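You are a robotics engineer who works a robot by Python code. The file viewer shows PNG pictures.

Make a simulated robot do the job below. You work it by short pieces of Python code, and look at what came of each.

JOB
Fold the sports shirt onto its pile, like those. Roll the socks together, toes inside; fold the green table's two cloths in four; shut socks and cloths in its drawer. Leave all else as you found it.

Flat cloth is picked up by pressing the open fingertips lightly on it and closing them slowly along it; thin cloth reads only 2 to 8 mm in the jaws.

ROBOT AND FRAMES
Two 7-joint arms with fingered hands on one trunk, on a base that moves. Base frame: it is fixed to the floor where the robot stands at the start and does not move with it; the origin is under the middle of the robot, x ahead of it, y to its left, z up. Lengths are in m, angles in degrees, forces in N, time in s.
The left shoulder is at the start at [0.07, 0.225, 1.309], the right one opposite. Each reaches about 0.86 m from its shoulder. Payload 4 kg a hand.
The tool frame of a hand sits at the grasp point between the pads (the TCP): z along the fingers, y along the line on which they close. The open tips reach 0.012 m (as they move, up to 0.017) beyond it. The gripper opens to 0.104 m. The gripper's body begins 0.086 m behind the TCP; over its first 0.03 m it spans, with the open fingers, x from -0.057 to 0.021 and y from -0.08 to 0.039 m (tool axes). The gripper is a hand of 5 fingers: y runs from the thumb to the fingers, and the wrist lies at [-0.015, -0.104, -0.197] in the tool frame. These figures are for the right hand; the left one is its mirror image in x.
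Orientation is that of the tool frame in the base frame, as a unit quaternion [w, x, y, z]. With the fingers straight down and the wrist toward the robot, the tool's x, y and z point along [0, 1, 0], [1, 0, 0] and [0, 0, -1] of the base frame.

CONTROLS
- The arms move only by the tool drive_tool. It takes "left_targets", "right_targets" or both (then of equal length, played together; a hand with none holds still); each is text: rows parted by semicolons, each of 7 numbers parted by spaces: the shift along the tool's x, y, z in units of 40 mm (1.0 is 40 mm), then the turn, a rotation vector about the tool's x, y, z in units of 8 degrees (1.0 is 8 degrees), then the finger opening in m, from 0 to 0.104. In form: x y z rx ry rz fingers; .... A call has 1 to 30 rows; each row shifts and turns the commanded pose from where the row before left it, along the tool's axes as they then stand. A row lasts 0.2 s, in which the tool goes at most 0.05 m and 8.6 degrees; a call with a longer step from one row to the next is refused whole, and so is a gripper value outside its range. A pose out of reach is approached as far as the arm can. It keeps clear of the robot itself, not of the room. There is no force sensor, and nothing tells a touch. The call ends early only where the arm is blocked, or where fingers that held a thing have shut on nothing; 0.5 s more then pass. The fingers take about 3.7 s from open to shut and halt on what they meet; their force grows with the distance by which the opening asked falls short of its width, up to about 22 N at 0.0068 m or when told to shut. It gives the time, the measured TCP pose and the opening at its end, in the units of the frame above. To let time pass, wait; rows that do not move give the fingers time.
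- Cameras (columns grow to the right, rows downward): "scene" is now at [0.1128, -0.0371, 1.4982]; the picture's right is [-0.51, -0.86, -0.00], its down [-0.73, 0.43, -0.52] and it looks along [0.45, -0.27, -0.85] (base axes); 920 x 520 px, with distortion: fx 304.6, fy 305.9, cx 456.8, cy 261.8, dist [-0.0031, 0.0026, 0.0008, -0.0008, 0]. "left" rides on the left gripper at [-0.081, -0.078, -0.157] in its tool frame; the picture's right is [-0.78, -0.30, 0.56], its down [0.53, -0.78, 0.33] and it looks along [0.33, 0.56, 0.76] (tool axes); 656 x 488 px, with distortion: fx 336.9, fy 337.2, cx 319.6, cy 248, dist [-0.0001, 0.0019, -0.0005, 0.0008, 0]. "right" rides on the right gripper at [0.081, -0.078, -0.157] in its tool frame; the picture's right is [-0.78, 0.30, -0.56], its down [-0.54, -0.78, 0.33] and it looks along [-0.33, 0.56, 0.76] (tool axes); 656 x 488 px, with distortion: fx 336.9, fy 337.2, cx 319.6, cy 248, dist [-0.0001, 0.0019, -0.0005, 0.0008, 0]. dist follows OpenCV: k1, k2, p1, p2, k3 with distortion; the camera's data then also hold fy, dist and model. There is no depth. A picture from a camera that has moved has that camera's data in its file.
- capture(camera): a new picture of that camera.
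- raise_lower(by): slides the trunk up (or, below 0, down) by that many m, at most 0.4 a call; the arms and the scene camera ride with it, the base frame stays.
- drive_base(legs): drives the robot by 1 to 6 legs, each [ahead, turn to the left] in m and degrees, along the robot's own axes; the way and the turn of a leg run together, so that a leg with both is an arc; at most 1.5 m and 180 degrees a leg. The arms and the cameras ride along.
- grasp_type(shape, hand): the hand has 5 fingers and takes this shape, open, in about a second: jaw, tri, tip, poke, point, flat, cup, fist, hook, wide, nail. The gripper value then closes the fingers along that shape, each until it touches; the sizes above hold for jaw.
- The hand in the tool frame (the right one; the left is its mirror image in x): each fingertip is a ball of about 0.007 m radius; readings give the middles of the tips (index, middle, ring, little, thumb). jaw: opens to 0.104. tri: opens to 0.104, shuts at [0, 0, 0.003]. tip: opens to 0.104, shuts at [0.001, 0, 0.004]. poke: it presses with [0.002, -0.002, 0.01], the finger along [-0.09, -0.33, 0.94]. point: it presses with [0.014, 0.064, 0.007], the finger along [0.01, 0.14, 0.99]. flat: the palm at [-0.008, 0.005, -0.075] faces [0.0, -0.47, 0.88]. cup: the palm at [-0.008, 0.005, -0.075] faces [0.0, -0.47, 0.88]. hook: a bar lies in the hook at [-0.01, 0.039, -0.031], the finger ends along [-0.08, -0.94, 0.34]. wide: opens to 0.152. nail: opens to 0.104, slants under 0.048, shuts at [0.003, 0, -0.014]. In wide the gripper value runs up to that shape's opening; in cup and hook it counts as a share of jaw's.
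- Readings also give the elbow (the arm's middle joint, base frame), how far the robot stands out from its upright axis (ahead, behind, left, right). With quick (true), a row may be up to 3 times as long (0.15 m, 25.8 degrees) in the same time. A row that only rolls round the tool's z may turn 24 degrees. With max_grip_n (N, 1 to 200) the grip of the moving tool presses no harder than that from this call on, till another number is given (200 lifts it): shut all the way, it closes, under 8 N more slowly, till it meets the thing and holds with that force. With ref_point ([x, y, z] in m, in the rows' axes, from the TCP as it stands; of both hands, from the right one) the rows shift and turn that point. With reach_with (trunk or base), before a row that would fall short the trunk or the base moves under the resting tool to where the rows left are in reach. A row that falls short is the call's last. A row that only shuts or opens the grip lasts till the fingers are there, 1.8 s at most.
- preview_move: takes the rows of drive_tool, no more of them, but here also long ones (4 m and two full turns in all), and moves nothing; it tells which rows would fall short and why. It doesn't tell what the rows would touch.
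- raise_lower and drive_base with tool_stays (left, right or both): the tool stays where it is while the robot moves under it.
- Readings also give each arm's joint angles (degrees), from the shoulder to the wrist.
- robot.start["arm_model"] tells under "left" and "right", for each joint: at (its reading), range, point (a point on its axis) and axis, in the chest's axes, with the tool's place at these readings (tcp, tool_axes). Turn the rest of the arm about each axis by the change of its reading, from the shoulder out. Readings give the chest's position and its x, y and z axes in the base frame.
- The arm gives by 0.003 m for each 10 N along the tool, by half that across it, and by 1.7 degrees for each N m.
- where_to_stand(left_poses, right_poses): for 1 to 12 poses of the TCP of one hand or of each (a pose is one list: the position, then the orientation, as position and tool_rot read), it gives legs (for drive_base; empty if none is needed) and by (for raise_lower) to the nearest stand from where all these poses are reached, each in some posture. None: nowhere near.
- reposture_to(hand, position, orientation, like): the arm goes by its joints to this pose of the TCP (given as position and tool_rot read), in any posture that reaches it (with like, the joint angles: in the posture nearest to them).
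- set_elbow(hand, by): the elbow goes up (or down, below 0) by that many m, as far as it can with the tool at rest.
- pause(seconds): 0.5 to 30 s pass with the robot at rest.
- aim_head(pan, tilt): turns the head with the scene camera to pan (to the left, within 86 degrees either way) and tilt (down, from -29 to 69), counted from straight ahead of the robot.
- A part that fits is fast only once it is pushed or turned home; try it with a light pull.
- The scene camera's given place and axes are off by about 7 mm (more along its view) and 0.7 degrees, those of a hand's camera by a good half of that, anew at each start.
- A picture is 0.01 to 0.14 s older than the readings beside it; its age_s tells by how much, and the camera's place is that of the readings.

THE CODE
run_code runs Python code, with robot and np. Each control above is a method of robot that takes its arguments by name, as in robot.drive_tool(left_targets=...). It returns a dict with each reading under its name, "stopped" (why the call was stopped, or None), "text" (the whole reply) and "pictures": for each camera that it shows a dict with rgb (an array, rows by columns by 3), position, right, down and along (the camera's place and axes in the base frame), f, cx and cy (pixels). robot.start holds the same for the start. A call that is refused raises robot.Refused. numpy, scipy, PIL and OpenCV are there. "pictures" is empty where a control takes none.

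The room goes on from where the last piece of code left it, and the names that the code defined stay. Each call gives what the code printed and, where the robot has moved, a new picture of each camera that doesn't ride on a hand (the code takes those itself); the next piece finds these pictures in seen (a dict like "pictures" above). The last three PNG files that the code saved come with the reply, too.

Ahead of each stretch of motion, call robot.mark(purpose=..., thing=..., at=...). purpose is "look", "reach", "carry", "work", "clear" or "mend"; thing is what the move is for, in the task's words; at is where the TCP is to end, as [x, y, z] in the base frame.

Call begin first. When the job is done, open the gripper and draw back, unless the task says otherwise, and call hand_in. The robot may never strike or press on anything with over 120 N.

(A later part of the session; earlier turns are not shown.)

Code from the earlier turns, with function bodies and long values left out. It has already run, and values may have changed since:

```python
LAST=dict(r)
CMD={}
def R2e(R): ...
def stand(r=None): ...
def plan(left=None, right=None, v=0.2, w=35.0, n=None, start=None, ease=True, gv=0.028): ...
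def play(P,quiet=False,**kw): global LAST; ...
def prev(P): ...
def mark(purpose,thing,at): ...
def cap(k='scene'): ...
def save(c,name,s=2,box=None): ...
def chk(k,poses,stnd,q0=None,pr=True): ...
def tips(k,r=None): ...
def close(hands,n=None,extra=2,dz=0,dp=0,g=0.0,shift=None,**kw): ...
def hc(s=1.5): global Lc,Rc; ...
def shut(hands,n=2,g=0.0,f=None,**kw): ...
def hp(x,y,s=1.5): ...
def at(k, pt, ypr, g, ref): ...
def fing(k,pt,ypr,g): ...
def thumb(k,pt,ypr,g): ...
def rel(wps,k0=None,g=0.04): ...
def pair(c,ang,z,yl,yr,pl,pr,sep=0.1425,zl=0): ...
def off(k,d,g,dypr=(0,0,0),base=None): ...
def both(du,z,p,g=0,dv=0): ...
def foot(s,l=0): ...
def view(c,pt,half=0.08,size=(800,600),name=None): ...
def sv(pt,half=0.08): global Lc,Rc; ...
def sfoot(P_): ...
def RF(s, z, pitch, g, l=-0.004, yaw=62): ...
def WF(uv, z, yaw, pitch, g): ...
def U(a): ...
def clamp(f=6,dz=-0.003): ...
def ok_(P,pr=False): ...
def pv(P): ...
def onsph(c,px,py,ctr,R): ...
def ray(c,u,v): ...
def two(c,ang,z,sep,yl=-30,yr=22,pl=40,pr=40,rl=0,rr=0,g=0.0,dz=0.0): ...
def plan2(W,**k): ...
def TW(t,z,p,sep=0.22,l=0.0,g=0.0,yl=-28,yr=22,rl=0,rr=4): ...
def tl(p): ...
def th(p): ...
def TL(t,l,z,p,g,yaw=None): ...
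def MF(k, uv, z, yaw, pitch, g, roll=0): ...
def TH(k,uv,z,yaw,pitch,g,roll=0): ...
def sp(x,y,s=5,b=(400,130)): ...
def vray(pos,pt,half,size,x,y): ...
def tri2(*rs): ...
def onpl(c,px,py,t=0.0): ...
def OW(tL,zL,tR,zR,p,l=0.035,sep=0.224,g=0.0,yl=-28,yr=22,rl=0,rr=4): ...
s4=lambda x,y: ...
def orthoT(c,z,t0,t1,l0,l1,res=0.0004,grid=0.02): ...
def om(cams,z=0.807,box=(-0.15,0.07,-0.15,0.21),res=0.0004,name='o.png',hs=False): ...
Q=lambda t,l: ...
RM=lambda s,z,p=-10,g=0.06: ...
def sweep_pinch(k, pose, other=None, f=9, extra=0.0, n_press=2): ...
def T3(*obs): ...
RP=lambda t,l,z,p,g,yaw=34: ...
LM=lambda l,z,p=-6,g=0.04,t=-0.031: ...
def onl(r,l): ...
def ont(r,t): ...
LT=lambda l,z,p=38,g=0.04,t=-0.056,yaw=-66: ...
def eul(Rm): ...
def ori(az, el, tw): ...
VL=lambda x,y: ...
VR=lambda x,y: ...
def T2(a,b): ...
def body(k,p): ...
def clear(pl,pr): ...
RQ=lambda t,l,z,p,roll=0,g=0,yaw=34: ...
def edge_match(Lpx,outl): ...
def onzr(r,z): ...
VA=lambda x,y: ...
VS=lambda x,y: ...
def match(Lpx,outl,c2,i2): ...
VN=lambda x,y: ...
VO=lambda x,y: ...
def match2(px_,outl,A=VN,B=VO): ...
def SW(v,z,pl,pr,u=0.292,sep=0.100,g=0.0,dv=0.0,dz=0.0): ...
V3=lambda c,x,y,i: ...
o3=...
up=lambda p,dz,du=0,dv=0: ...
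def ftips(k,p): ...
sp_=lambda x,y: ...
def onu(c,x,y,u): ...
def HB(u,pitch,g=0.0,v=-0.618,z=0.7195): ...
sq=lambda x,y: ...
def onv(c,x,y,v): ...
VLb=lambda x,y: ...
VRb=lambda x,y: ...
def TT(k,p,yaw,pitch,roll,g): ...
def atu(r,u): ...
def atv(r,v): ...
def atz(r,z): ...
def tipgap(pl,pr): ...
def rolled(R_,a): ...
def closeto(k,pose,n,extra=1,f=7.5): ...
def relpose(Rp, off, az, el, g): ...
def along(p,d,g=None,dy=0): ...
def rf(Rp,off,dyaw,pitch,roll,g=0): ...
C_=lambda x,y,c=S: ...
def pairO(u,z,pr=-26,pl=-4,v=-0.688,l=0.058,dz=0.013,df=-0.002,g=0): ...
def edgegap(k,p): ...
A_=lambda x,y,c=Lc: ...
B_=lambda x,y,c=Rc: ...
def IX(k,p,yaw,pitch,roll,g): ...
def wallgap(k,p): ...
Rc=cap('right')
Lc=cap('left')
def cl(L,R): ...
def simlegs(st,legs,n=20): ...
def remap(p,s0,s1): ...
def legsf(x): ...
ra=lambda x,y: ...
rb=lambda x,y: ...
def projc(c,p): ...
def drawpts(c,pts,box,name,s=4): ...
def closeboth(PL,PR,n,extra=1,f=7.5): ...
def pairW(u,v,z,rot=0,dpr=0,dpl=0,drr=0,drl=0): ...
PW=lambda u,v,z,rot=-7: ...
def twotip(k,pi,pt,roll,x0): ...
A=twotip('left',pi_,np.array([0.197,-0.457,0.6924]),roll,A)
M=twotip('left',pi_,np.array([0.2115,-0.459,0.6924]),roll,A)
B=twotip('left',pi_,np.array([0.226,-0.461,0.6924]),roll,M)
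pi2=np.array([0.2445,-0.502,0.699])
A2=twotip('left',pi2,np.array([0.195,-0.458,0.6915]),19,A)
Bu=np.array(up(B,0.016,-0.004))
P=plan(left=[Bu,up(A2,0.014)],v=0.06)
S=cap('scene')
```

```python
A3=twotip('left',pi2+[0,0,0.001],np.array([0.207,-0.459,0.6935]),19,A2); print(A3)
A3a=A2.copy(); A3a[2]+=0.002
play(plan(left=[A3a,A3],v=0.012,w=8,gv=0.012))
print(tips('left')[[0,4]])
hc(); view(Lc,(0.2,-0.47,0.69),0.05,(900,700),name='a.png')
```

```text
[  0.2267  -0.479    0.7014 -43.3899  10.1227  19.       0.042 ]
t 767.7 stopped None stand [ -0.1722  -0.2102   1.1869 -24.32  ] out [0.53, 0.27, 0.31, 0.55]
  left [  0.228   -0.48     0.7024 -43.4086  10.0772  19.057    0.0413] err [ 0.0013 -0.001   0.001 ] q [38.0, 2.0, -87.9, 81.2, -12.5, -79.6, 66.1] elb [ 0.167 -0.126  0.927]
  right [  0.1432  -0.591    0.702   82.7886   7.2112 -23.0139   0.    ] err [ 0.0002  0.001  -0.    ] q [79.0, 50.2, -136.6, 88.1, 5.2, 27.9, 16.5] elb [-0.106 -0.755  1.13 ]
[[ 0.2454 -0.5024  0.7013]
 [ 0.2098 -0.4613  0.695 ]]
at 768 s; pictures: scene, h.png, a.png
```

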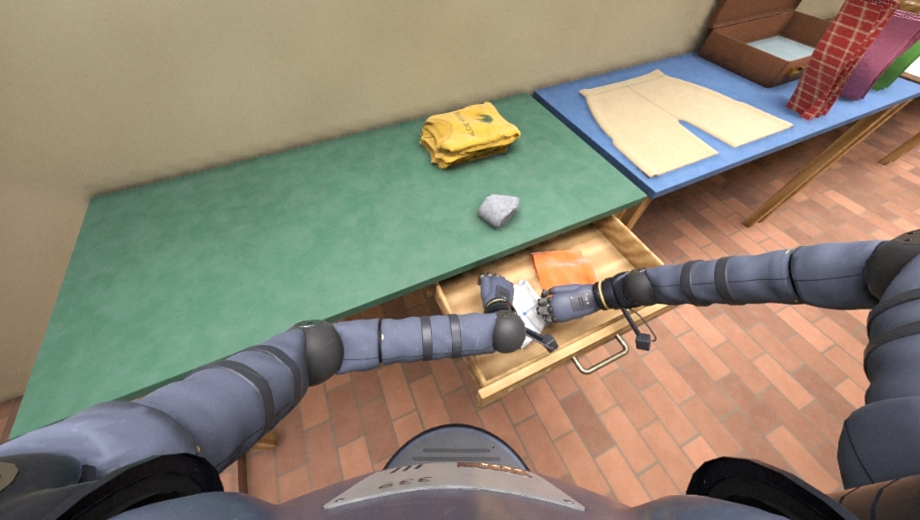

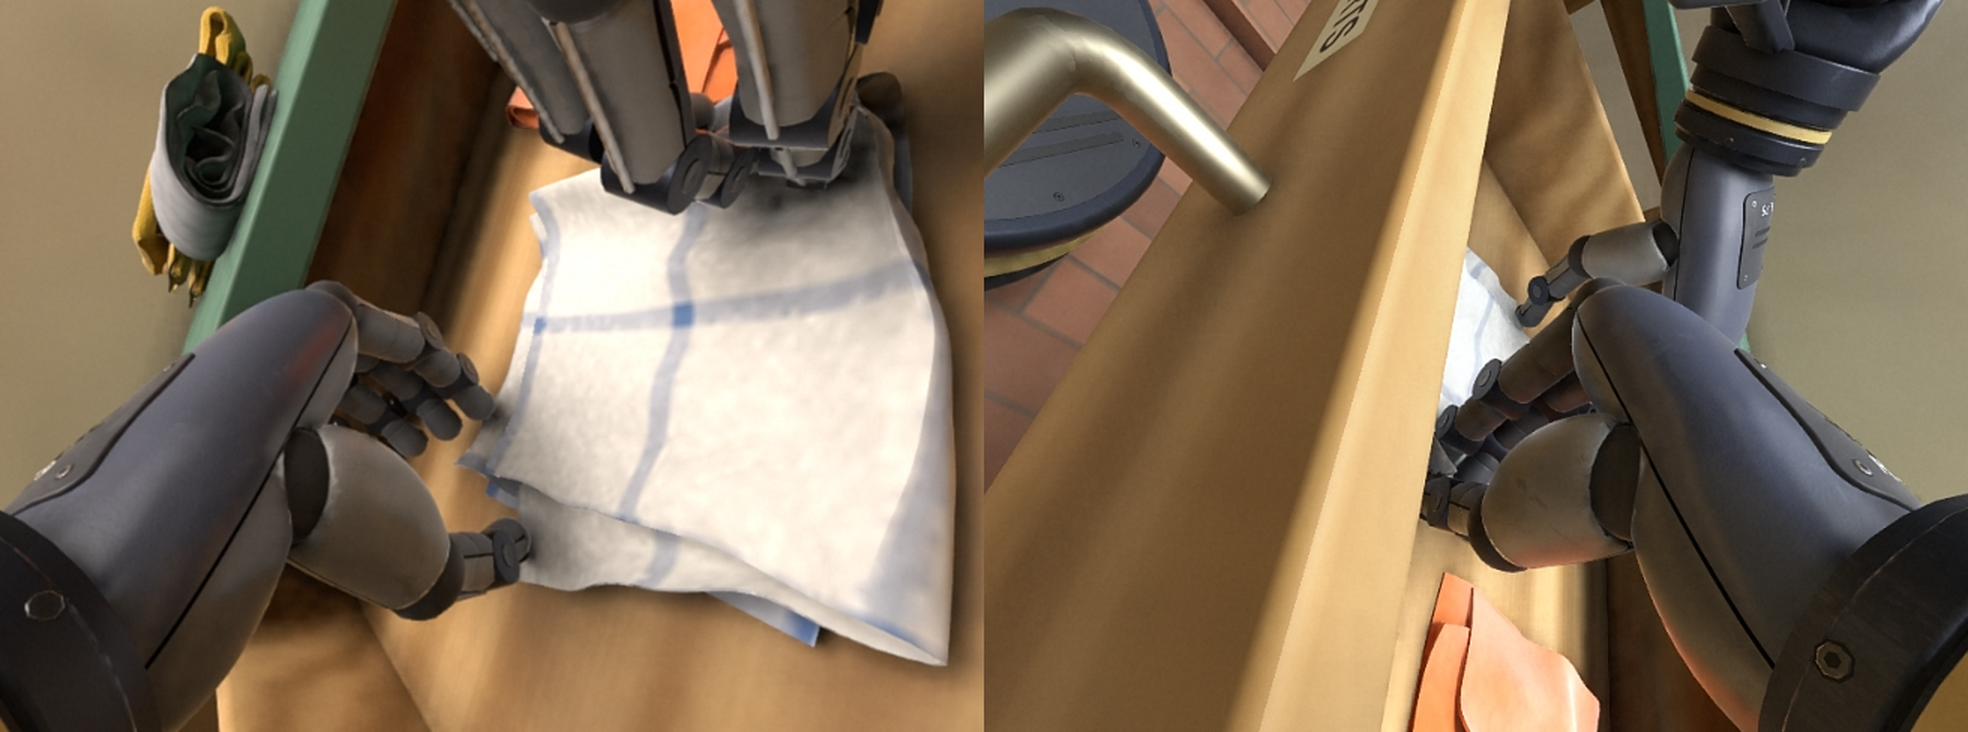

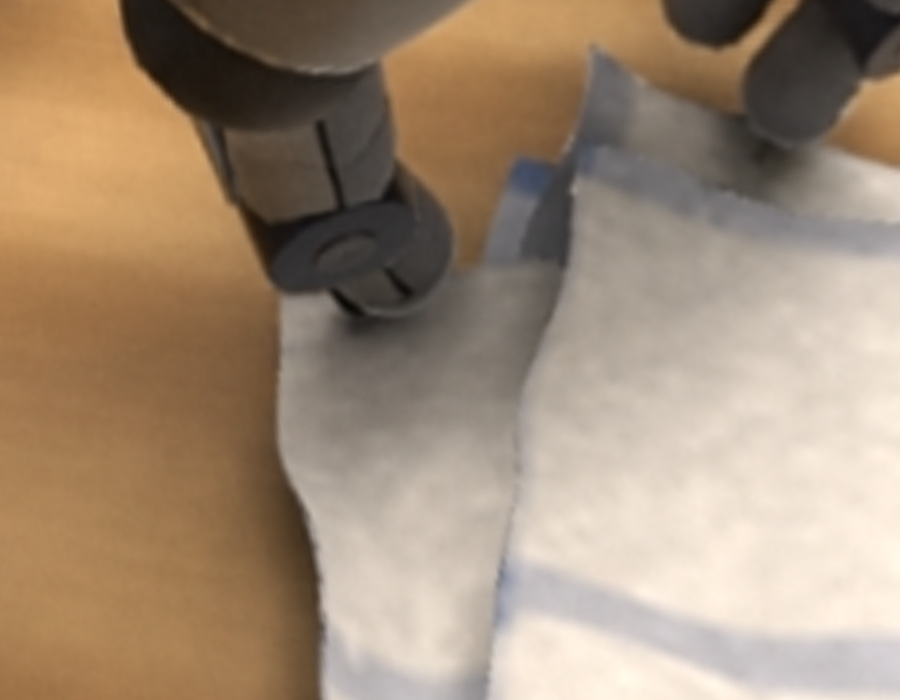

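```python
C0=np.array(TT('left',(0.192,-0.4745,0.6955),-64,14,19,0.026),float)
C1=np.array(TT('left',(0.207,-0.4745,0.6955),-64,14,19,0.026),float)
C2=np.array(TT('left',(0.222,-0.4745,0.6955),-64,14,19,0.026),float)
for p in (up(C0,0.014),C0,C2): print(cl(p,CMD['right']),edgegap('left',p),wallgap('left',p))
print(ftips('left',C0))
P=plan(left=[up(CMD['left'],0.014),up(C0,0.016),C0],v=0.05,w=30); ok=pv(P); print(ok)
if ok: play(P)
print(tips('left')[[0,4]])
hc(); view(Lc,(0.2,-0.47,0.69),0.05,(900,700),name='a.png')
```

```text
(0.032, 'pip', 'litpip') 0.0471 (0.022, 'cam')
(0.036, 'pip', 'litpip') 0.0471 (0.008, 'cam')
(0.044, 'mcp', 'litpip') 0.0171 (0.014, 'cam')
[[ 0.2049 -0.5135  0.7019]
 [ 0.2181 -0.5054  0.7077]
 [ 0.2318 -0.4962  0.717 ]
 [ 0.2395 -0.4916  0.7323]
 [ 0.192  -0.4745  0.6955]]
True
t 770.0 stopped None stand [ -0.1721  -0.2104   1.1878 -24.3135] out [0.5, 0.27, 0.31, 0.55]
  left [  0.2005  -0.4941   0.703  -63.9206  14.0508  19.137    0.027 ] err [ 0.0008 -0.0015 -0.0003] q [39.8, 8.0, -94.0, 88.0, -15.2, -64.4, 61.2] elb [ 0.187 -0.097  0.934]
  right [  0.1433  -0.591    0.7019  82.7886   7.2112 -23.0139   0.    ] err [ 0.0003  0.001  -0.0001] q [78.8, 50.2, -136.5, 88.0, 5.3, 27.9, 16.4] elb [-0.106 -0.755  1.13 ]
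[[ 0.2062 -0.5143  0.7021]
 [ 0.1933 -0.4769  0.6951]]
at 770 s; pictures: scene, h.png, a.png
```

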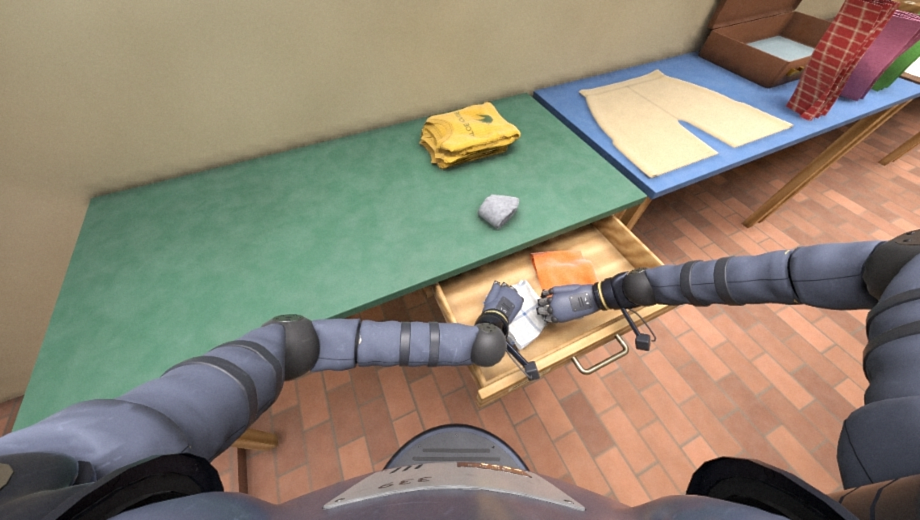

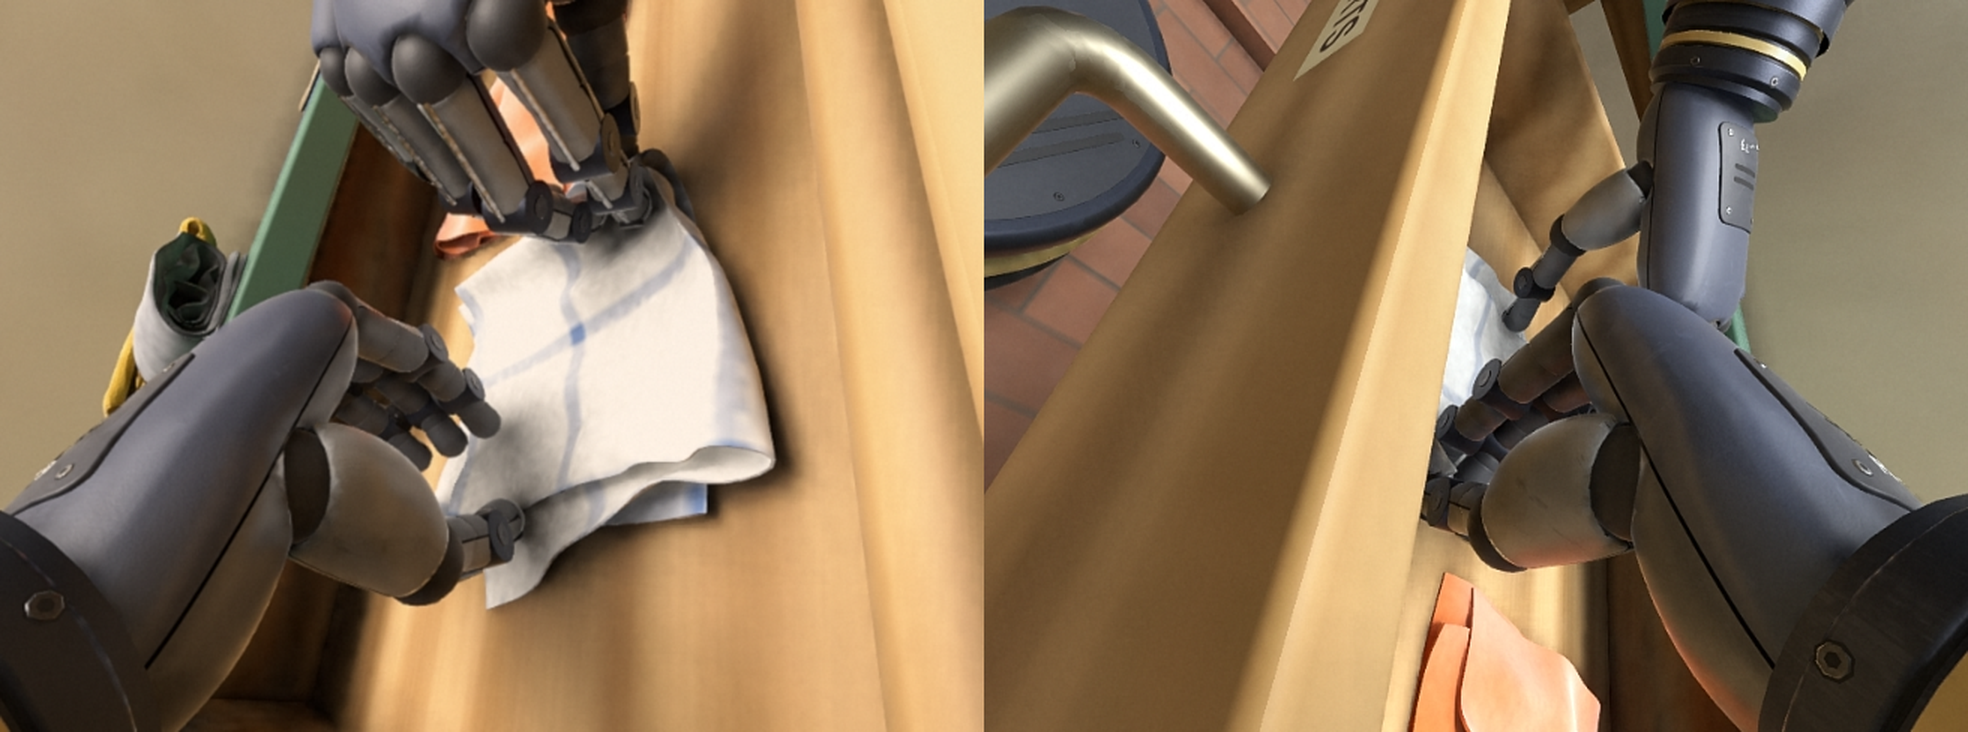

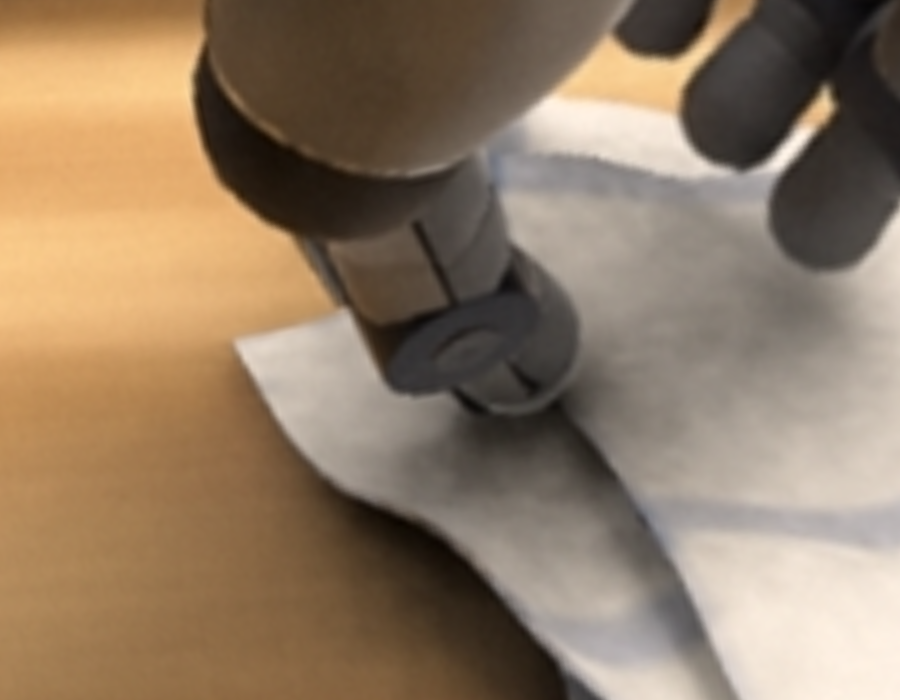

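```python
play(plan(left=[up(C0,-0.0022)],v=0.02))
print(tips('left')[[0,4]])
play(plan(left=[up(C1,-0.0022)],v=0.02))
print(tips('left')[[0,4]])
hc(); view(Lc,(0.2,-0.47,0.69),0.05,(900,700),name='a.png')
```

```text
t 770.7 stopped None stand [ -0.1723  -0.2102   1.1878 -24.3135] out [0.5, 0.27, 0.31, 0.55]
  left [  0.1997  -0.4946   0.7026 -63.9523  14.0991  18.9761   0.0279] err [-0.     -0.002   0.0015] q [39.7, 7.9, -94.0, 87.8, -15.3, -64.4, 61.3] elb [ 0.186 -0.097  0.933]
  right [  0.1432  -0.591    0.7019  82.7886   7.2112 -23.0139   0.    ] err [ 0.0002  0.001  -0.0001] q [78.7, 50.2, -136.5, 87.9, 5.3, 27.9, 16.4] elb [-0.106 -0.755  1.13 ]
[[ 0.2054 -0.5148  0.7017]
 [ 0.1933 -0.4764  0.6959]]
t 772.3 stopped None stand [ -0.173   -0.2098   1.1878 -24.3135] out [0.52, 0.27, 0.31, 0.55]
  left [  0.2129  -0.4948   0.7039 -64.0411  14.0488  18.8874   0.0267] err [-0.0019 -0.0022  0.0028] q [40.6, 8.6, -93.2, 87.1, -14.0, -62.6, 60.5] elb [ 0.191 -0.095  0.937]
  right [  0.1429  -0.5907   0.7022  82.7705   7.0899 -23.1168   0.    ] err [-0.0001  0.0013  0.0002] q [78.7, 50.1, -136.5, 87.9, 5.3, 27.9, 16.4] elb [-0.106 -0.755  1.13 ]
[[ 0.2185 -0.515   0.703 ]
 [ 0.2046 -0.4757  0.695 ]]
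at 772 s; pictures: scene, h.png, a.png
```

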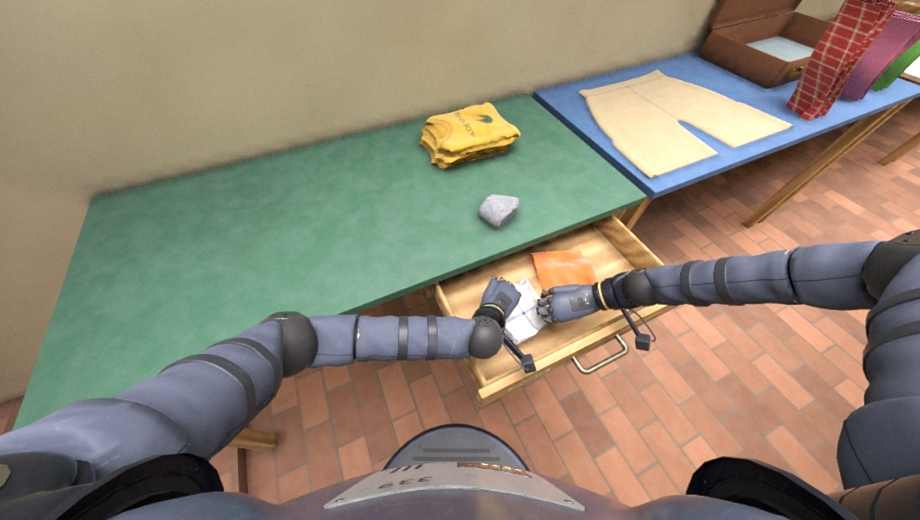

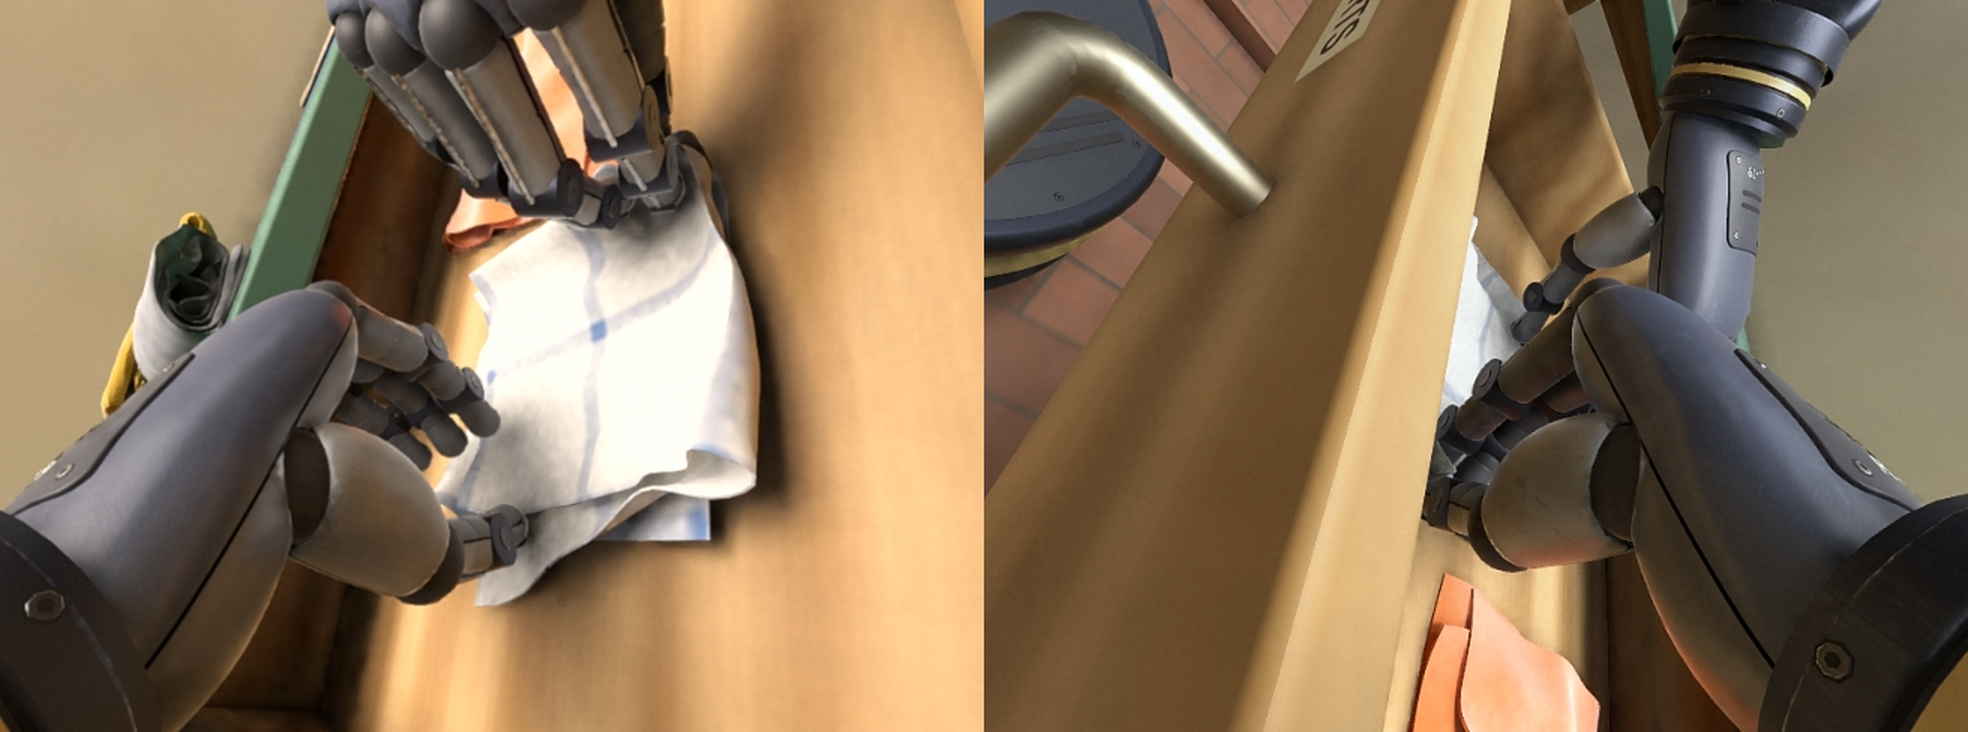

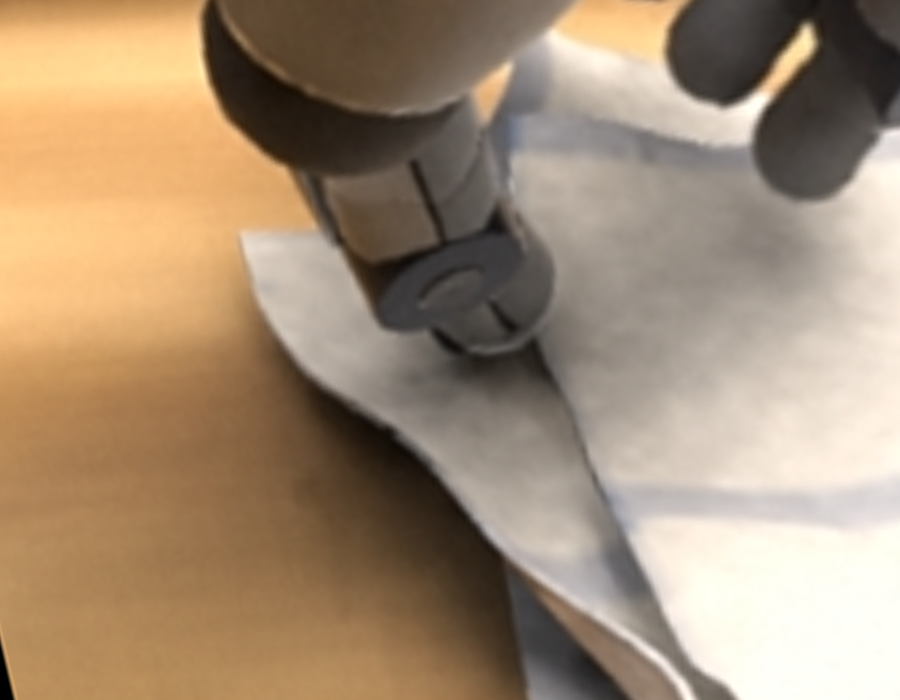

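```python
C3=np.array(up(C2,-0.0012,-0.002,-0.001))
play(plan(left=[C3],v=0.02))
print(tips('left')[[0,4]])
Ld2=np.array([0.205,-0.445,0.775,-78,2,6,0.026])
play(plan(left=[up(C3,0.02,-0.002),Ld2],v=0.08))
hc(); S=cap('scene'); o3(0.69,(0.06,0.30,-0.66,-0.40),cams=(S,Lc))
```

```text
t 773.8 stopped None stand [ -0.1726  -0.21     1.1878 -24.3135] out [0.53, 0.27, 0.32, 0.55]
  left [  0.2262  -0.4953   0.7033 -63.912   14.0236  18.7583   0.0276] err [-0.0015 -0.0017  0.0012] q [41.3, 9.1, -92.5, 86.0, -13.0, -60.8, 60.0] elb [ 0.195 -0.094  0.94 ]
  right [  0.1431  -0.5907   0.7021  82.794    7.2015 -23.1264   0.    ] err [0.0001 0.0013 0.0001] q [78.7, 50.2, -136.5, 87.9, 5.3, 27.9, 16.4] elb [-0.106 -0.755  1.13 ]
[[ 0.2319 -0.5155  0.7024]
 [ 0.2186 -0.4772  0.6948]]
t 775.9 stopped None stand [ -0.1721  -0.2106   1.1874 -24.3135] out [0.51, 0.27, 0.39, 0.55]
  left [  0.2056  -0.4464   0.7745 -77.9941   2.0365   5.8789   0.0267] err [ 0.0006 -0.0014 -0.0005] q [55.6, 22.3, -91.9, 105.0, 26.4, -55.4, 39.8] elb [ 0.263 -0.043  1.01 ]
  right [  0.1433  -0.5911   0.7017  82.7886   7.2112 -23.0139   0.    ] err [ 0.0003  0.0009 -0.0003] q [78.9, 50.2, -136.5, 88.0, 5.2, 27.9, 16.4] elb [-0.106 -0.755  1.13 ]
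at 776 s; pictures: scene, h.png, o.png
```

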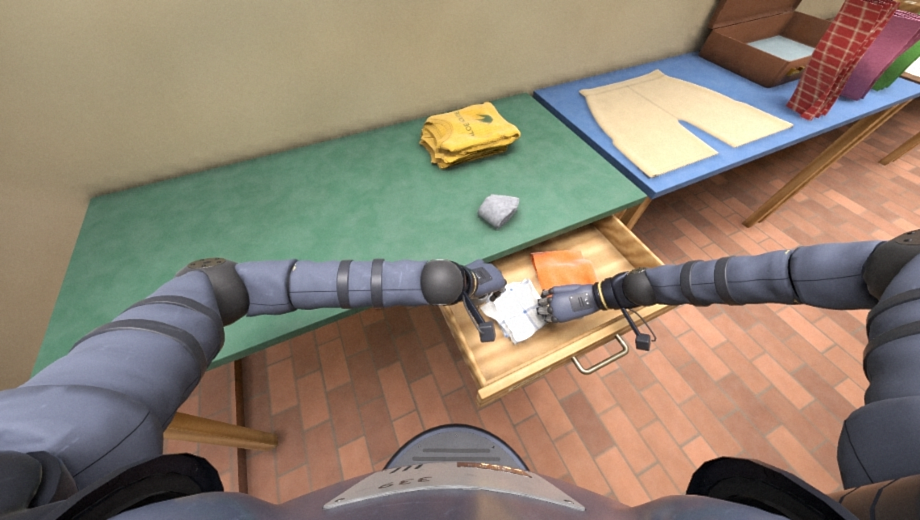

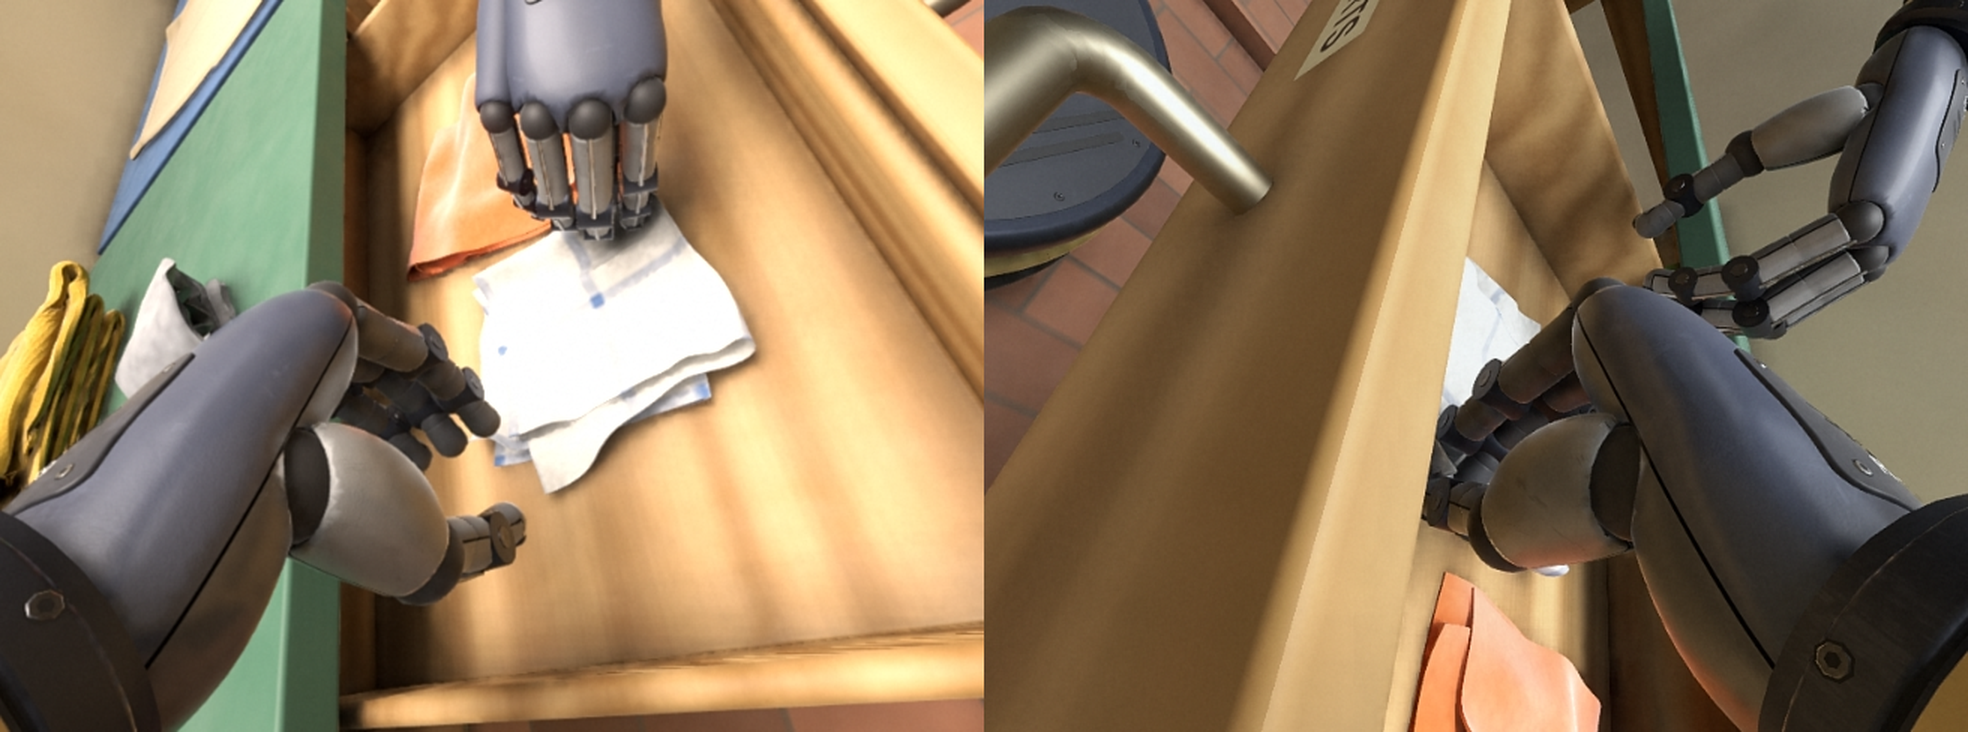

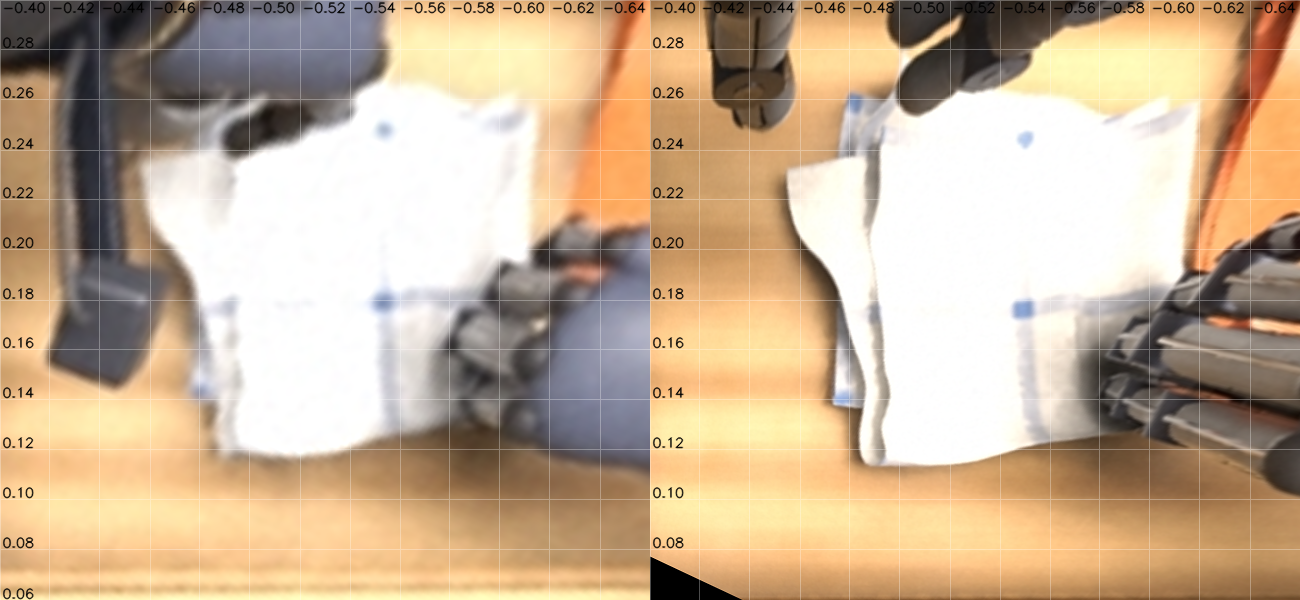

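```python
mark('clear','white cloth',(0.19,-0.66,0.80))
R=CMD['right'].copy()
Ra=R.copy(); Ra[1]-=0.011; Ra[6]=0.022
Rb=Ra.copy(); Rb[1]-=0.010; Rb[2]+=0.010
Rc_=Rb.copy(); Rc_[2]+=0.03; Rc_[1]-=0.004
Rd=np.array([0.20,-0.665,0.80,72,3,-12,0.03])
for p in (Ra,Rb,Rc_,Rd): print(cl(CMD['left'],p),edgegap('right',p),wallgap('right',p))
P=plan(right=[Ra,Rb,Rc_,Rd],v=0.08); ok=pv(P); print(ok)
if ok: play(P)
hc(); S=cap('scene'); o3(0.69,(0.06,0.30,-0.66,-0.42),cams=(Lc,S,Rc))
```

```text
(0.087, 'pip', 'litpip') 0.1119 (0.02, 'cam')
(0.092, 'pip', 'litpip') 0.1094 (0.028, 'cam')
(0.09, 'pip', 'litpip') 0.1067 (0.047, 'thenar')
(0.121, 'pip', 'pip') 0.0467 (0.133, 'th')
True
t 780.1 stopped None stand [ -0.1721  -0.2106   1.1888 -24.3135] out [0.57, 0.27, 0.39, 0.55]
  left [  0.206   -0.4465   0.7741 -77.9941   2.0365   5.8789   0.0267] err [ 0.001  -0.0015 -0.0009] q [55.4, 22.3, -91.9, 104.7, 26.2, -55.2, 39.8] elb [ 0.263 -0.043  1.011]
  right [  0.2     -0.6648   0.7995  71.96     3.135  -11.8792   0.0297] err [-0.      0.0002 -0.0005] q [89.8, 52.3, -127.6, 82.1, -27.7, 40.2, 67.1] elb [-0.109 -0.762  1.176]
at 780 s; pictures: scene, h.png, o.png
```

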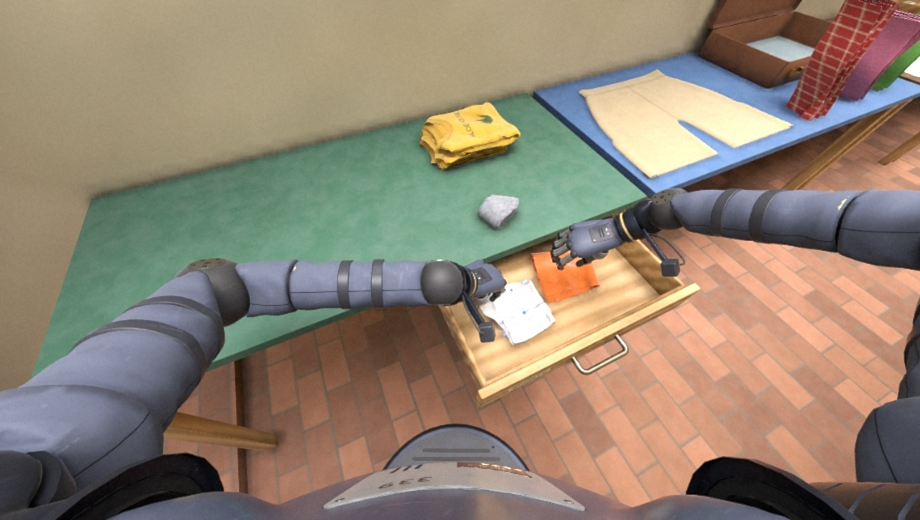

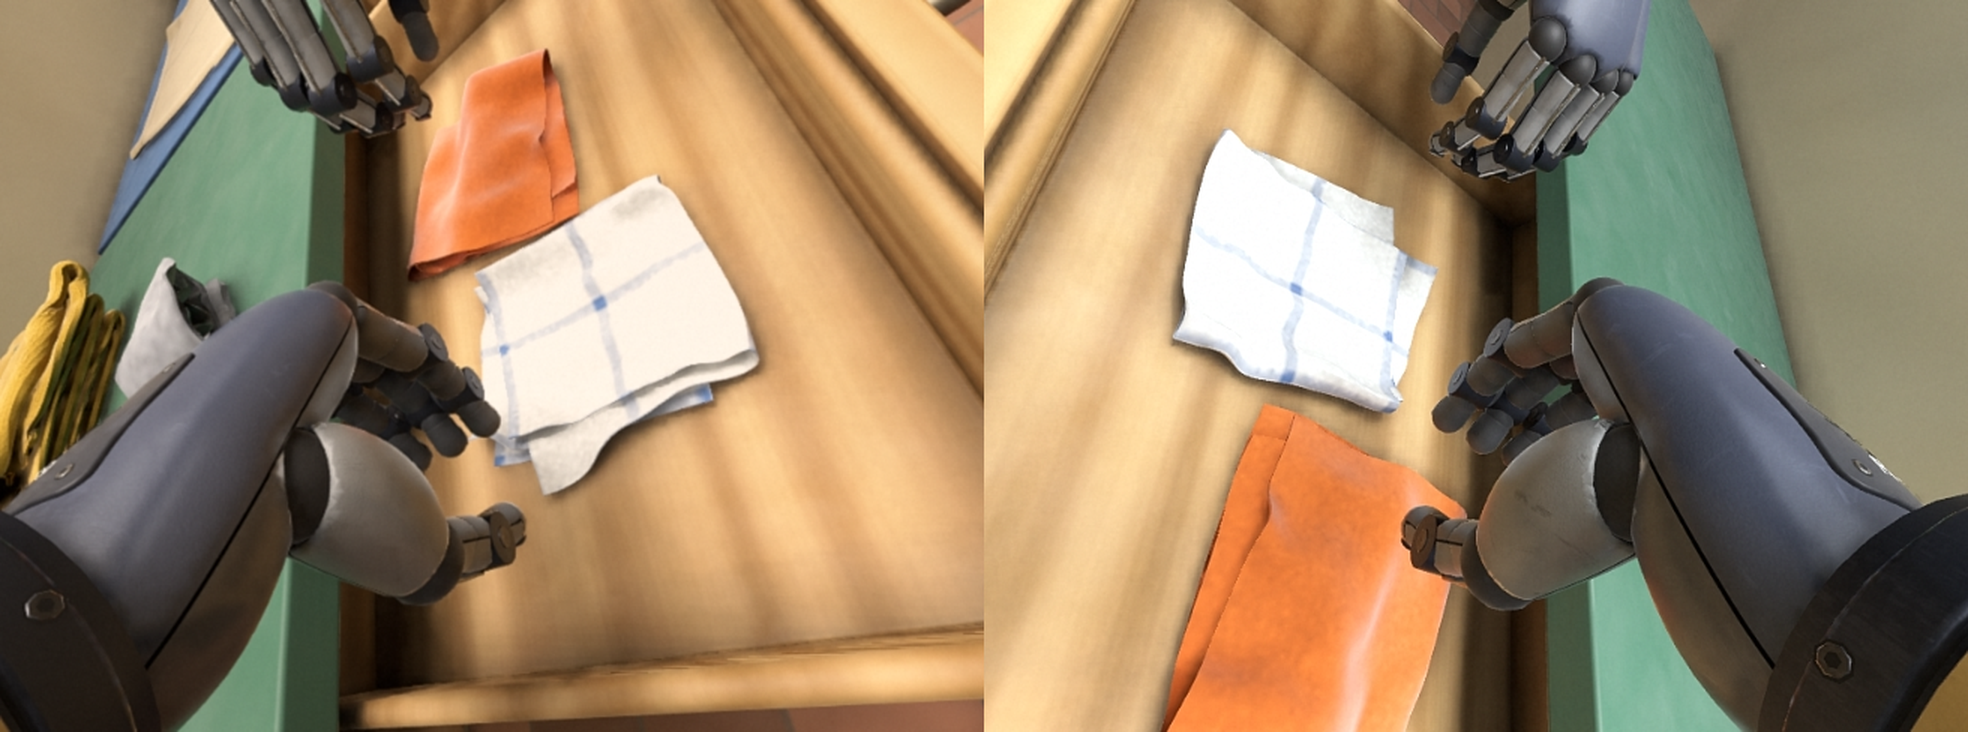

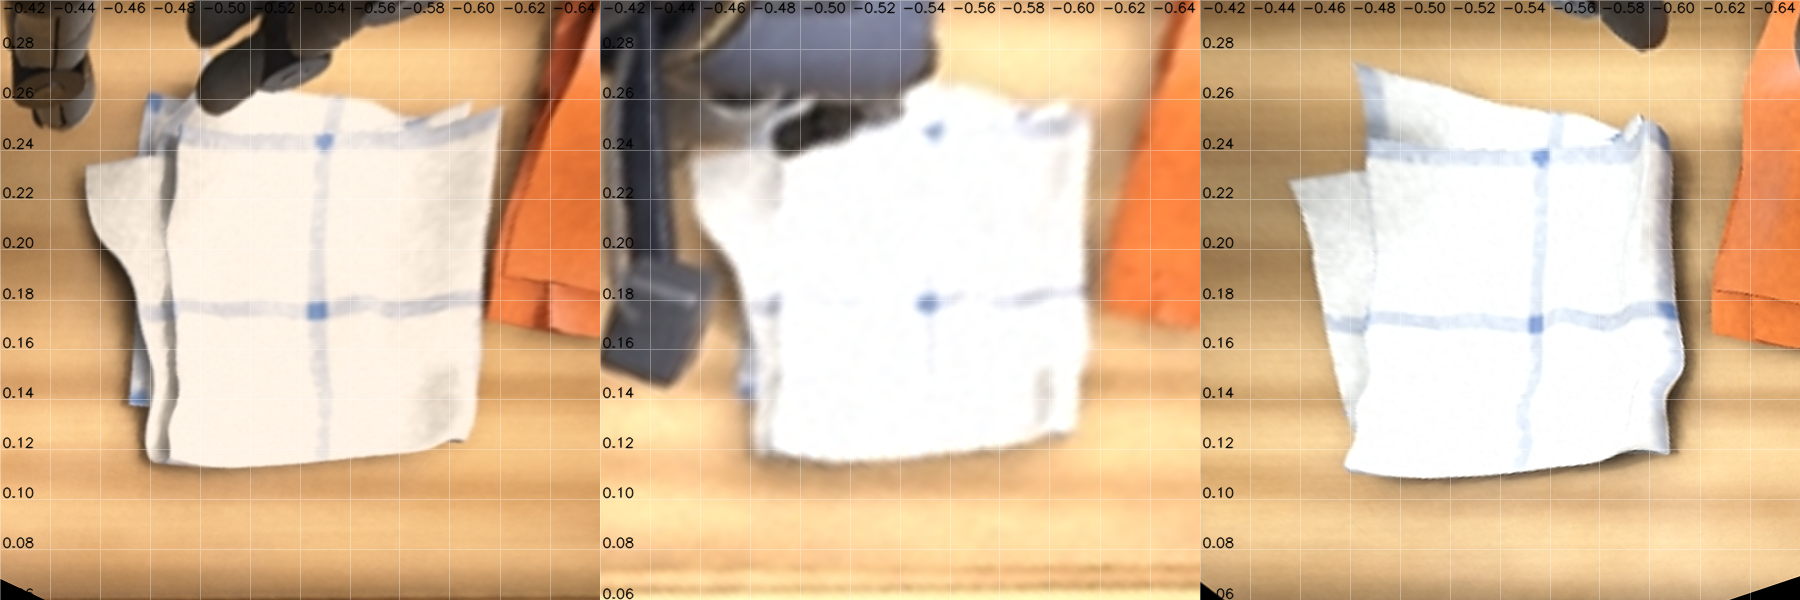

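```python
for yaw,pit,rol in ((-30,20,0),(-45,22,0),(-60,22,3),(-20,15,0)):
    D0=np.array(TT('left',(0.216,-0.4665,0.692),yaw,pit,rol,0.026),float); D1=np.array(TT('left',(0.243,-0.469,0.692),yaw,pit,rol,0.026),float)
    print(yaw,pit,rol,[(cl(p,CMD['right']),edgegap('left',p),wallgap('left',p)) for p in (D0,D1,up(D1,0.02))])
    print(ftips('left',D0)[:3].tolist())
    chk('left',[D0,D1],stand())
```

```text
-30 20 0 [((0.13, 'mcp', 'pip'), np.float64(0.0111), (0.033, 'ring')), ((0.128, 'cam', 'pip'), np.float64(-0.0032), (0.034, 'ring')), ((0.127, 'cam', 'pip'), np.float64(-0.011), (0.053, 'ring'))]
[[0.2466, -0.4916, 0.7045], [0.2547, -0.4772, 0.7051], [0.2629, -0.4604, 0.7086]]
left [  0.2322  -0.4759   0.702  -30.      20.       0.    ] err 0.000 0.0 d 0.496 [ 22.   6. -73.  86. -32. -67.  78.] elb [ 0.11 -0.07  0.89]
left [  0.2592  -0.4784   0.702  -30.      20.       0.    ] err 0.000 0.0 d 0.504 [ 22.   6. -68.  83. -31. -63.  74.] elb [ 0.11 -0.07  0.89]
-45 22 0 [((0.13, 'mcp', 'pip'), np.float64(0.0088), (0.024, 'ring')), ((0.133, 'mcp', 'pip'), np.float64(-0.0045), (0.024, 'ring')), ((0.128, 'mcp', 'pip'), np.float64(-0.011), (0.043, 'thenar'))]
[[0.2388, -0.4983, 0.7059], [0.2503, -0.4865, 0.7064], [0.2625, -0.4724, 0.7099]]
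left [  0.229   -0.4795   0.7026 -45.      22.       0.    ] err 0.000 0.0 d 0.484 [ 24.  13. -74.  89. -28. -53.  71.] elb [ 0.13 -0.04  0.89]
left [  0.256   -0.482    0.7026 -45.      22.       0.    ] err 0.000 0.0 d 0.494 [ 24.  12. -69.  87. -26. -49.  67.] elb [ 0.13 -0.04  0.89]
-60 22 3 [((0.127, 'mcp', 'pip'), np.float64(0.0109), (0.024, 'ring')), ((0.129, 'mcp', 'pip'), np.float64(-0.0067), (0.024, 'ring')), ((0.124, 'mcp', 'pip'), np.float64(-0.011), (0.037, 'thenar'))]
[[0.2299, -0.5032, 0.7056], [0.2439, -0.4945, 0.7069], [0.2589, -0.4838, 0.7113]]
left [  0.225   -0.4825   0.7026 -60.      22.       3.    ] err 0.000 0.0 d 0.481 [ 27.  17. -76.  90. -20. -41.  60.] elb [ 0.15 -0.03  0.9 ]
left [  0.252   -0.485    0.7026 -60.      22.       3.    ] err 0.000 0.0 d 0.492 [ 27.  16. -72.  87. -16. -38.  55.] elb [ 0.15 -0.03  0.91]
-20 15 0 [((0.114, 'cam', 'pip'), np.float64(0.0117), (0.049, 'ring')), ((0.096, 'cam', 'pip'), np.float64(0.0004), (0.05, 'ring')), ((0.096, 'cam', 'pip'), np.float64(-0.011), (0.058, 'lit'))]
[[0.2514, -0.4862, 0.7011], [0.2569, -0.4706, 0.7016], [0.2624, -0.4528, 0.7052]]
left [  0.2343  -0.4732   0.7003 -20.      15.       0.    ] err 0.000 0.0 d 0.507 [ 23.   2. -71.  83. -28. -76.  80.] elb [ 0.11 -0.1   0.89]
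left [  0.2613  -0.4757   0.7003 -20.      15.       0.    ] err 0.000 0.0 d 0.516 [ 24.   1. -67.  80. -28. -72.  77.] elb [ 0.11 -0.1   0.89]
at 780 s; pictures: none, as the robot has not moved
```

```python
for yaw,pit,rol in ((-5,14,0),(-10,10,0),(0,10,0),(-15,14,0)):
    D0=np.array(TT('left',(0.215,-0.4665,0.692),yaw,pit,rol,0.014),float); D1=np.array(TT('left',(0.238,-0.4675,0.692),yaw,pit,rol,0.014),float)
    print(yaw,pit,rol,[(cl(p,CMD['right']),edgegap('left',p),wallgap('left',p)) for p in (up(D0,0.03),D0,D1,up(D1,0.015))])
    print(ftips('left',D1)[:3].tolist())
    chk('left',[D0,D1],stand())
```

```text
-5 14 0 [((0.083, 'cam', 'mcp'), np.float64(0.0277), (0.043, 'lit')), ((0.086, 'cam', 'pip'), np.float64(0.0303), (0.037, 'litpip')), ((0.069, 'cam', 'pip'), np.float64(0.0104), (0.038, 'litpip')), ((0.069, 'cam', 'pip'), np.float64(0.0047), (0.041, 'litpip'))]
[[0.2659, -0.4764, 0.6975], [0.2672, -0.4599, 0.698], [0.2679, -0.4413, 0.7016]]
left [ 0.2288 -0.4677  0.6985 -5.     14.      0.    ] err 0.000 0.0 d 0.528 [ 21.  -5. -68.  76. -33. -86.  88.] elb [ 0.08 -0.13  0.89]
left [ 0.2518 -0.4687  0.6985 -5.     14.      0.    ] err 0.000 0.0 d 0.534 [ 21.  -6. -63.  75. -34. -83.  85.] elb [ 0.08 -0.13  0.89]
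-10 10 0 [((0.086, 'cam', 'mcp'), np.float64(0.0197), (0.046, 'lit')), ((0.088, 'cam', 'pip'), np.float64(0.0242), (0.041, 'litpip')), ((0.073, 'cam', 'pip'), np.float64(0.0078), (0.042, 'litpip')), ((0.074, 'cam', 'pip'), np.float64(-0.003), (0.044, 'litpip'))]
[[0.2653, -0.4788, 0.6955], [0.2681, -0.4625, 0.6961], [0.2706, -0.4441, 0.6997]]
left [  0.229   -0.469    0.6976 -10.      10.       0.    ] err 0.000 0.0 d 0.519 [ 24.  -2. -70.  79. -25. -84.  85.] elb [ 0.1  -0.12  0.89]
left [  0.252   -0.47     0.6976 -10.      10.       0.    ] err 0.000 0.0 d 0.525 [ 24.  -2. -65.  77. -26. -81.  81.] elb [ 0.1  -0.12  0.89]
0 10 0 [((0.065, 'cam', 'mcp'), np.float64(0.0256), (0.041, 'lit')), ((0.067, 'cam', 'pip'), np.float64(0.031), (0.034, 'litpip')), ((0.052, 'cam', 'pip'), np.float64(0.012), (0.035, 'litpip')), ((0.053, 'cam', 'pip'), np.float64(0.0044), (0.037, 'litpip'))]
[[0.2668, -0.4739, 0.6955], [0.2667, -0.4574, 0.6961], [0.2661, -0.4388, 0.6997]]
left [ 0.2293 -0.4665  0.6976  0.     10.      0.    ] err 0.000 0.0 d 0.534 [ 24.  -7. -67.  74. -28. -90.  90.] elb [ 0.09 -0.14  0.89]
left [ 0.2523 -0.4675  0.6976  0.     10.      0.    ] err 0.000 0.0 d 0.540 [ 24.  -7. -63.  73. -29. -87.  87.] elb [ 0.09 -0.14  0.89]
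-15 14 0 [((0.105, 'cam', 'mcp'), np.float64(0.0207), (0.048, 'lit')), ((0.107, 'cam', 'pip'), np.float64(0.0239), (0.044, 'litpip')), ((0.092, 'cam', 'pip'), np.float64(0.0059), (0.045, 'litpip')), ((0.091, 'cam', 'pip'), np.float64(-0.0023), (0.048, 'litpip'))]
[[0.2639, -0.4811, 0.6975], [0.268, -0.4651, 0.698], [0.272, -0.4469, 0.7016]]
left [  0.2284  -0.4701   0.6985 -15.      14.       0.    ] err 0.000 0.0 d 0.512 [ 22.  -0. -70.  81. -30. -80.  83.] elb [ 0.1  -0.11  0.89]
left [  0.2514  -0.4711   0.6985 -15.      14.       0.    ] err 0.000 0.0 d 0.518 [ 22.  -1. -65.  79. -30. -77.  79.] elb [ 0.09 -0.11  0.89]
at 780 s; pictures: none, as the robot has not moved
```

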